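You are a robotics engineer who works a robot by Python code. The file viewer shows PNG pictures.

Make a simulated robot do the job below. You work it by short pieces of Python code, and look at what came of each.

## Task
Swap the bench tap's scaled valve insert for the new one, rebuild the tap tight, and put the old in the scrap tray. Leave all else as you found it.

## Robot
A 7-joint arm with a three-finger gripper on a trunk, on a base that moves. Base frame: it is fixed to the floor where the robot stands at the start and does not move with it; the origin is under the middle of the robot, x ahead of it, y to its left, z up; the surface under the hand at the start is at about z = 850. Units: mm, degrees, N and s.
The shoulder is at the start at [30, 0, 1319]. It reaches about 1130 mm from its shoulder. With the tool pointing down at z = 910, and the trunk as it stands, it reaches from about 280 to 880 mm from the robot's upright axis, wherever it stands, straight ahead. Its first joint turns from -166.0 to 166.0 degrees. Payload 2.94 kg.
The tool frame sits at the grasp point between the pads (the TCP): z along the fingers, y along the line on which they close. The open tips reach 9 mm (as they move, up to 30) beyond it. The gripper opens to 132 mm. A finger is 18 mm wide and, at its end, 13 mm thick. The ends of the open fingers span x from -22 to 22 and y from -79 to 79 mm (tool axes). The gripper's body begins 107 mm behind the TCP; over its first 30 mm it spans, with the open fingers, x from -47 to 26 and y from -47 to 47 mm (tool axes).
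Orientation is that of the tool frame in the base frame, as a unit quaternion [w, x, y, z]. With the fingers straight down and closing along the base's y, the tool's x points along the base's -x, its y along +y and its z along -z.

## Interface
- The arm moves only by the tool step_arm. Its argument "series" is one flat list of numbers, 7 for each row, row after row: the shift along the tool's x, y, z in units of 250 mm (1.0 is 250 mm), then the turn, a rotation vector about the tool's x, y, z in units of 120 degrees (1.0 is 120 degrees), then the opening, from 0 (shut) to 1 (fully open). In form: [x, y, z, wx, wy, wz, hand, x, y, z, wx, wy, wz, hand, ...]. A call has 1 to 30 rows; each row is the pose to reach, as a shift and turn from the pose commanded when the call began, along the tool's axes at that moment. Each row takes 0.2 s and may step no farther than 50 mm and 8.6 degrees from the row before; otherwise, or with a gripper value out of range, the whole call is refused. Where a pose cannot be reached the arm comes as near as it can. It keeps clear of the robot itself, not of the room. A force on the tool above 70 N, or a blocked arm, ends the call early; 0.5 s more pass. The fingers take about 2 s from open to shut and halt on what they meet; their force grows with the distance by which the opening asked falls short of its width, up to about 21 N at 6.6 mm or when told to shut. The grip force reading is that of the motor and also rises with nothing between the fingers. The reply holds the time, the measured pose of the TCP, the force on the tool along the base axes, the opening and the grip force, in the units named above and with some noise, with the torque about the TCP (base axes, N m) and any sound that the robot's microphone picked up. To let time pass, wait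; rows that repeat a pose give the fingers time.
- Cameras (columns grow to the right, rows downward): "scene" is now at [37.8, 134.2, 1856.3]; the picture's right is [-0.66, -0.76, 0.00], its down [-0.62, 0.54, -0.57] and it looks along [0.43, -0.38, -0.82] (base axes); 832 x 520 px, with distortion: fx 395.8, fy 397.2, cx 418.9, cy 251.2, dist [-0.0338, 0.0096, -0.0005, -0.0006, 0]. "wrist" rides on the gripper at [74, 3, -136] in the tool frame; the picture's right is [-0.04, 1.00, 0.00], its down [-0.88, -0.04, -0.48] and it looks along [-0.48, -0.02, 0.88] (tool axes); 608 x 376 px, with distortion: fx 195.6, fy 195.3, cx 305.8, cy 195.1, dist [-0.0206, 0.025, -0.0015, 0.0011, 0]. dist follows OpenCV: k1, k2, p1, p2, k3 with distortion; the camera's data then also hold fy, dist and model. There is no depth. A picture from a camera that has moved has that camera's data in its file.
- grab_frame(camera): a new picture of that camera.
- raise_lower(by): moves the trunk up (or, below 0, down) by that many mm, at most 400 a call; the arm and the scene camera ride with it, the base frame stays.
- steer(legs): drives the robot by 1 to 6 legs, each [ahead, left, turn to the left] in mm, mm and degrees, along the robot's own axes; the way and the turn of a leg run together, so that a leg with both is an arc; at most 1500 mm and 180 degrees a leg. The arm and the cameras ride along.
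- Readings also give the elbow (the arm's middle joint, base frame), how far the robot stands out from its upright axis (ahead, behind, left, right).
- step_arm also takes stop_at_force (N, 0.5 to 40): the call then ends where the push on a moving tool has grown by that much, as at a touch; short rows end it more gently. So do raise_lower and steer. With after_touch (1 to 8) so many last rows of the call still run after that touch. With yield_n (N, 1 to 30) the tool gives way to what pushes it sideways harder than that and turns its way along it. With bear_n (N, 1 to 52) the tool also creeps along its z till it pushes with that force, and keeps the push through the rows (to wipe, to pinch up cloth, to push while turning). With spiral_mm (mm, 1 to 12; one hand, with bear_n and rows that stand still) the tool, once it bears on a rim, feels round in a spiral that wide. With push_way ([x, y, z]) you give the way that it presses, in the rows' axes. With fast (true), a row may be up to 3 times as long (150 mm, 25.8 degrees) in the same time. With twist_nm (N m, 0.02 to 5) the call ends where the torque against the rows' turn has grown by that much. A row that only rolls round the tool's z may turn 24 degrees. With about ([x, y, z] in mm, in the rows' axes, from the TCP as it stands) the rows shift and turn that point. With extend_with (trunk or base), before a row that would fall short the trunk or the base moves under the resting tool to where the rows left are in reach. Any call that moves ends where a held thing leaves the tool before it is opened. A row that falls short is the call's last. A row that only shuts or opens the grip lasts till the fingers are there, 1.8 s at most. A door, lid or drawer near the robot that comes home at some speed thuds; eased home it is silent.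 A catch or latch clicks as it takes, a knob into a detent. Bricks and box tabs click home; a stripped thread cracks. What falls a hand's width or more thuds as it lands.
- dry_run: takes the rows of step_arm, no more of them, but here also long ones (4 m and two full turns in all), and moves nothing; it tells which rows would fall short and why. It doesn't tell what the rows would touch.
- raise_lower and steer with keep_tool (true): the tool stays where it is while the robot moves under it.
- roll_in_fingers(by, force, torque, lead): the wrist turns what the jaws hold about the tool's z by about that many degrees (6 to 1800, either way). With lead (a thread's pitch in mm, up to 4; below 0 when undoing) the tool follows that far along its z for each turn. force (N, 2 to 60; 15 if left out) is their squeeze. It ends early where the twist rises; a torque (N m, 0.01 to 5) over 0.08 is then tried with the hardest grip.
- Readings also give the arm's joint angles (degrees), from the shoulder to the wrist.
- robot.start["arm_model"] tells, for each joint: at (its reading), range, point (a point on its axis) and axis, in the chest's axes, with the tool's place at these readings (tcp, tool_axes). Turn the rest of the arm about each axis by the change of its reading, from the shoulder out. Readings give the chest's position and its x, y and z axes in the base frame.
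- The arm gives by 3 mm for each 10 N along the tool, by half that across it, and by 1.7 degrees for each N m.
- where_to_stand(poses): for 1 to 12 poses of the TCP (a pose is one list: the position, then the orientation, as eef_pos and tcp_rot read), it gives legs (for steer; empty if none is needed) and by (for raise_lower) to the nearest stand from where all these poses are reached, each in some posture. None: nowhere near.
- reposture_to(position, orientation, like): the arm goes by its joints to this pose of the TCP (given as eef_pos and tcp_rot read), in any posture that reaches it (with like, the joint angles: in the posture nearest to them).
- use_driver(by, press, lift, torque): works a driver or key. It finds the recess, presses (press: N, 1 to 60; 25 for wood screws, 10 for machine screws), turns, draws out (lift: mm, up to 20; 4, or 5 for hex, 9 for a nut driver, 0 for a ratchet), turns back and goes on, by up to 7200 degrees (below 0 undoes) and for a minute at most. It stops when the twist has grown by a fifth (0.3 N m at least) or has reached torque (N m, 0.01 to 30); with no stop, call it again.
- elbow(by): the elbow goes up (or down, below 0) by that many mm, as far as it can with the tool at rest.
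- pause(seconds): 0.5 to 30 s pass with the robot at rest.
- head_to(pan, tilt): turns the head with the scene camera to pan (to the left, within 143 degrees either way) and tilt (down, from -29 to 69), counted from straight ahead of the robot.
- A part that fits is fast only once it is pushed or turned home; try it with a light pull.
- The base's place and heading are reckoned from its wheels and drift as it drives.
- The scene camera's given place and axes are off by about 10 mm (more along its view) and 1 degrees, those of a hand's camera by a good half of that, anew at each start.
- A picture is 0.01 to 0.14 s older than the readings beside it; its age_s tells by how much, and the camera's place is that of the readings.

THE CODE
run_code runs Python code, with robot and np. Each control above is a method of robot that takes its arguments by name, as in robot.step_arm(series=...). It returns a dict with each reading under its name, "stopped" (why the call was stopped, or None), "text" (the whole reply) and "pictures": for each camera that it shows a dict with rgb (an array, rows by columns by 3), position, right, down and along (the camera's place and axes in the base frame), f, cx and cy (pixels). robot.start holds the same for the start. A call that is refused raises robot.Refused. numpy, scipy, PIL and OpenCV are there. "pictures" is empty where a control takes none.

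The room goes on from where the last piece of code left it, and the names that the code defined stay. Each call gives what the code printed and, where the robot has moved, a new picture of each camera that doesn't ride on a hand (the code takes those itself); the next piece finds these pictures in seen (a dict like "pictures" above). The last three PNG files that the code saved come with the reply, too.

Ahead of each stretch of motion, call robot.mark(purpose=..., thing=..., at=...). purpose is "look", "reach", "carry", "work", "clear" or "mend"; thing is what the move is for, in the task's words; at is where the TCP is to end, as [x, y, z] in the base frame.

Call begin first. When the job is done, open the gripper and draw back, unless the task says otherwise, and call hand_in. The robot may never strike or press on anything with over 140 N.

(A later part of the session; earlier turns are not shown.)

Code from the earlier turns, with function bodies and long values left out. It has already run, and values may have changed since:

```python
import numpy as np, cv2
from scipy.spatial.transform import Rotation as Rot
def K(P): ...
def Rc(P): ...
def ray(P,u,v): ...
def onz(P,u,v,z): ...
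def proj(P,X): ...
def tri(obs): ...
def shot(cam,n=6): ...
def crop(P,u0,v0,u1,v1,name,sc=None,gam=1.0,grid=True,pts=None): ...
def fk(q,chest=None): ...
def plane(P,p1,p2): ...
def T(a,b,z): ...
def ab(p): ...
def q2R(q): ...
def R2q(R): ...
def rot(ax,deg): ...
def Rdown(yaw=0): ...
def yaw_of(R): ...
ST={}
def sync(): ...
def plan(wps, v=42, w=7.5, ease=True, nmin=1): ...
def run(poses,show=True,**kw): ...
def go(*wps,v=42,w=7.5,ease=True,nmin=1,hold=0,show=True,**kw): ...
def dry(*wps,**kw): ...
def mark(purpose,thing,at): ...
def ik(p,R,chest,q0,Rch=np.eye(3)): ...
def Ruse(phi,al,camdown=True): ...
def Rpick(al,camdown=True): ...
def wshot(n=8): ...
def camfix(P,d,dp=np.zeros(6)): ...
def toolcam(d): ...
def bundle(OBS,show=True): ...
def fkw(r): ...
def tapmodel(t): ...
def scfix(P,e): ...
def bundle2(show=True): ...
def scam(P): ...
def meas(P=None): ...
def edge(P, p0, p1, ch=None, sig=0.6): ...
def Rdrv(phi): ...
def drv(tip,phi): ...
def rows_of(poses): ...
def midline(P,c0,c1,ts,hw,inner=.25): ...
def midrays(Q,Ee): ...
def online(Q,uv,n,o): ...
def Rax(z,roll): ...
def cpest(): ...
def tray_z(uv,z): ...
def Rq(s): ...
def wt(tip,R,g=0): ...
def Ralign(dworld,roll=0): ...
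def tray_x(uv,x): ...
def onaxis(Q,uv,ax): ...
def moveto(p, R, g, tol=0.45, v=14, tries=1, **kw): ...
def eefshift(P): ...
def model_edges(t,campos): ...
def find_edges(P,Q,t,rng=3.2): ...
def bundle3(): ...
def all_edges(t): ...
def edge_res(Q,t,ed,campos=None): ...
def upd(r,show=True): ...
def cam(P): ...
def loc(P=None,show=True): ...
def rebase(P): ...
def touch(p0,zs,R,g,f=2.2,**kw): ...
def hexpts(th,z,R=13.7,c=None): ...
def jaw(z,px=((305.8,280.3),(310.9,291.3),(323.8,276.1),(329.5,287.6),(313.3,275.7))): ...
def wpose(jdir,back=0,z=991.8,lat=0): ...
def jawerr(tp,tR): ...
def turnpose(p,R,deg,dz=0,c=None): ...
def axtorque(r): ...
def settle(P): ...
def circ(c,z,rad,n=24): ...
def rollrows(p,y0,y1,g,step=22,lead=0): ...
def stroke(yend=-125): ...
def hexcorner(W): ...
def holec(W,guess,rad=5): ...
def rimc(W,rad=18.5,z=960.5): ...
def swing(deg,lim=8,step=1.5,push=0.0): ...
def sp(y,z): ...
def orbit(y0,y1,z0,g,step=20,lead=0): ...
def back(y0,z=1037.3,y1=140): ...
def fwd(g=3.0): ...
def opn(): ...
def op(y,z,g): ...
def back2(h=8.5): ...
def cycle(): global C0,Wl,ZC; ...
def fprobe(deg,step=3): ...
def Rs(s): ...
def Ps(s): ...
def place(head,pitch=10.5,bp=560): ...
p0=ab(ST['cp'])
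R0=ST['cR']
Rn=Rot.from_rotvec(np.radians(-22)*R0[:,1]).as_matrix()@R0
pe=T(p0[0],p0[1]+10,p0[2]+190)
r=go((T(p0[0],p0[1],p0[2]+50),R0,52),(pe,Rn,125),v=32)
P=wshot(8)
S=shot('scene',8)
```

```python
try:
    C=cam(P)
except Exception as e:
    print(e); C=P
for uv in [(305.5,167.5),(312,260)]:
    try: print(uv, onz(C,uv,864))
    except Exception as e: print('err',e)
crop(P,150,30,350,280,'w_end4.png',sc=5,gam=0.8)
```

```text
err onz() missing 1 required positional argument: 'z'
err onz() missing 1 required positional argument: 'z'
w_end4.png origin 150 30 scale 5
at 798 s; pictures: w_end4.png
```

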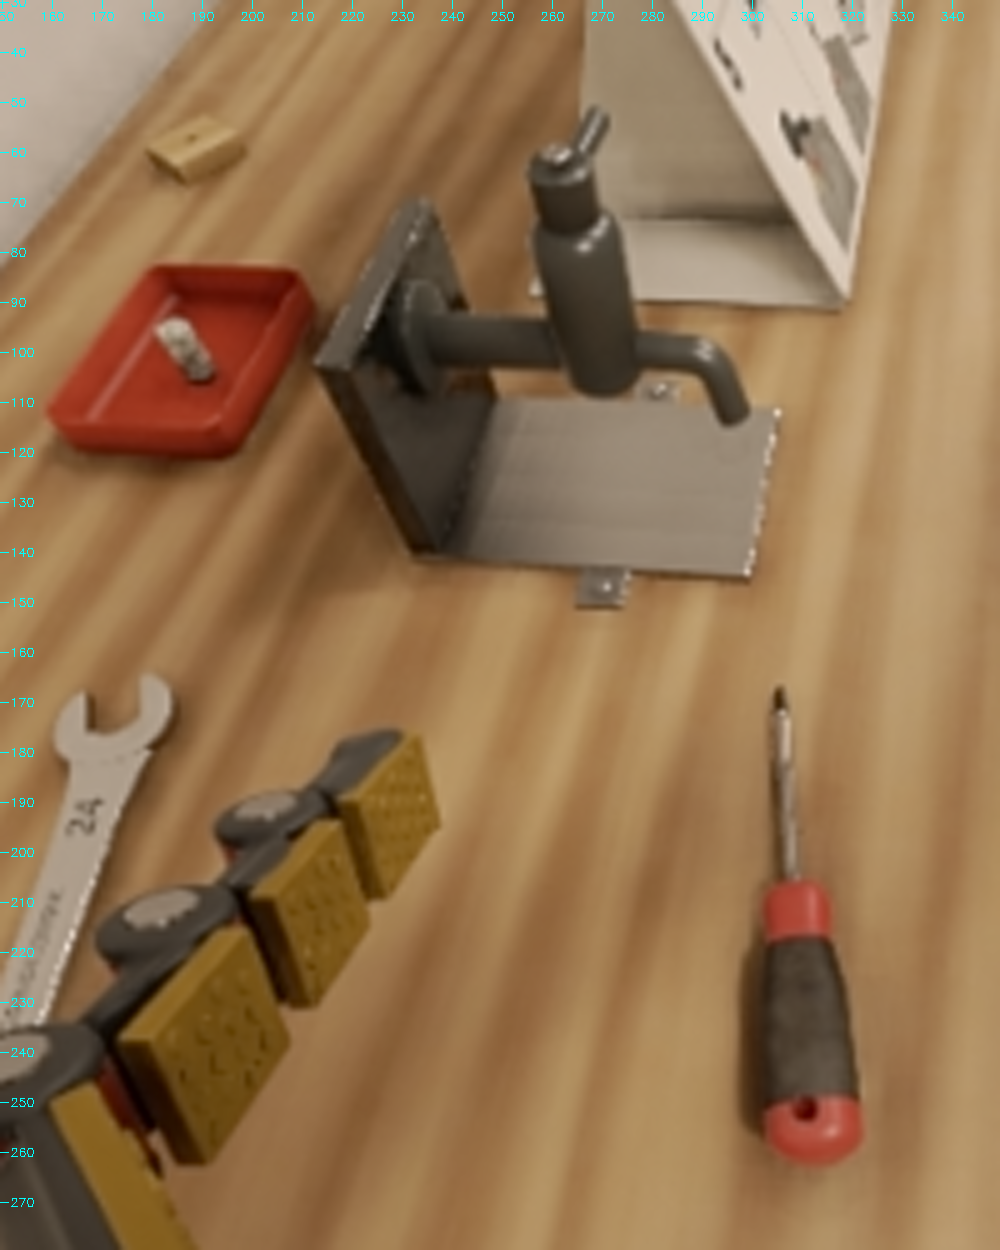

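```python
for uv,z in [((305.5,167.5),862),((312,259),865)]:
    print(uv, ab(onz(C,uv[0],uv[1],z)))
S0=dict(robot.start['pictures']['scene'])
crop(S0,0,0,832,520,'s_start.png',sc=1.5)
```

```text
(305.5, 167.5) [508.9  452.24 862.  ]
(312, 259) [473.8  641.22 865.  ]
s_start.png origin 0 0 scale 1.5
at 798 s; pictures: s_start.png
```

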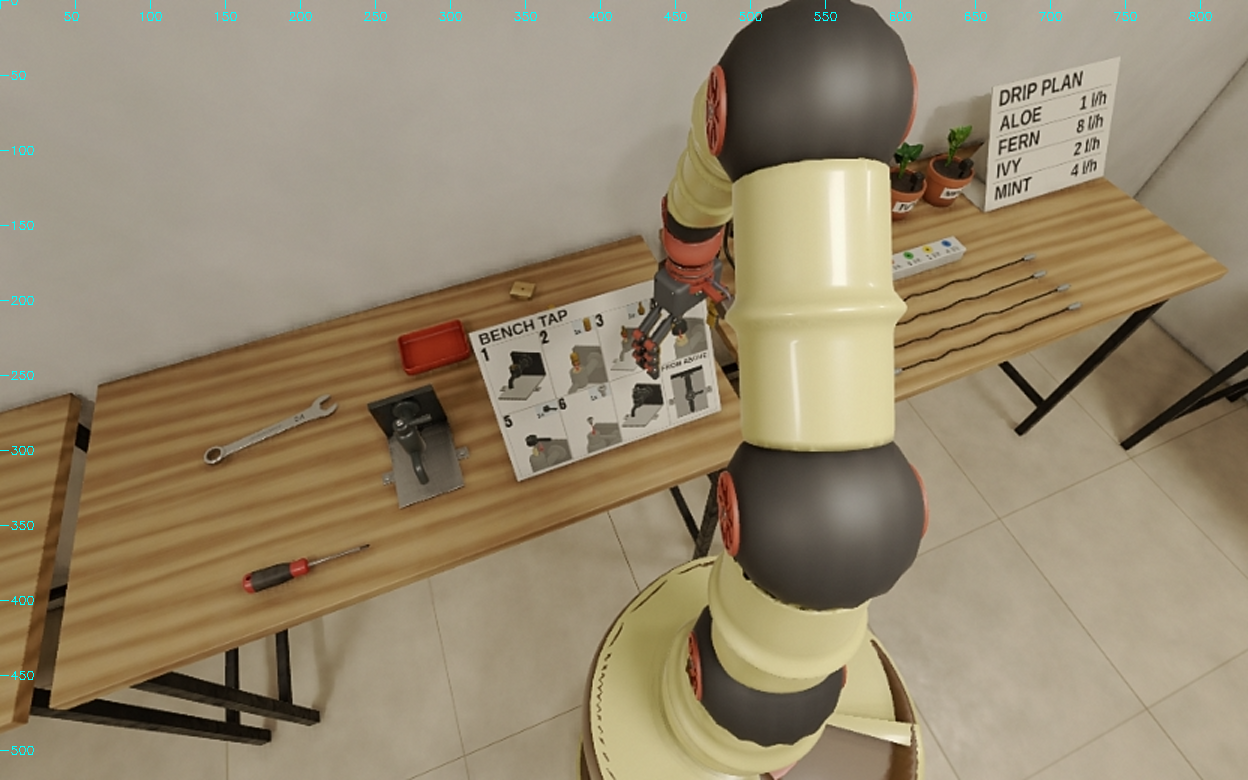

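Request:
hand_in()

```text
Handed in.
```

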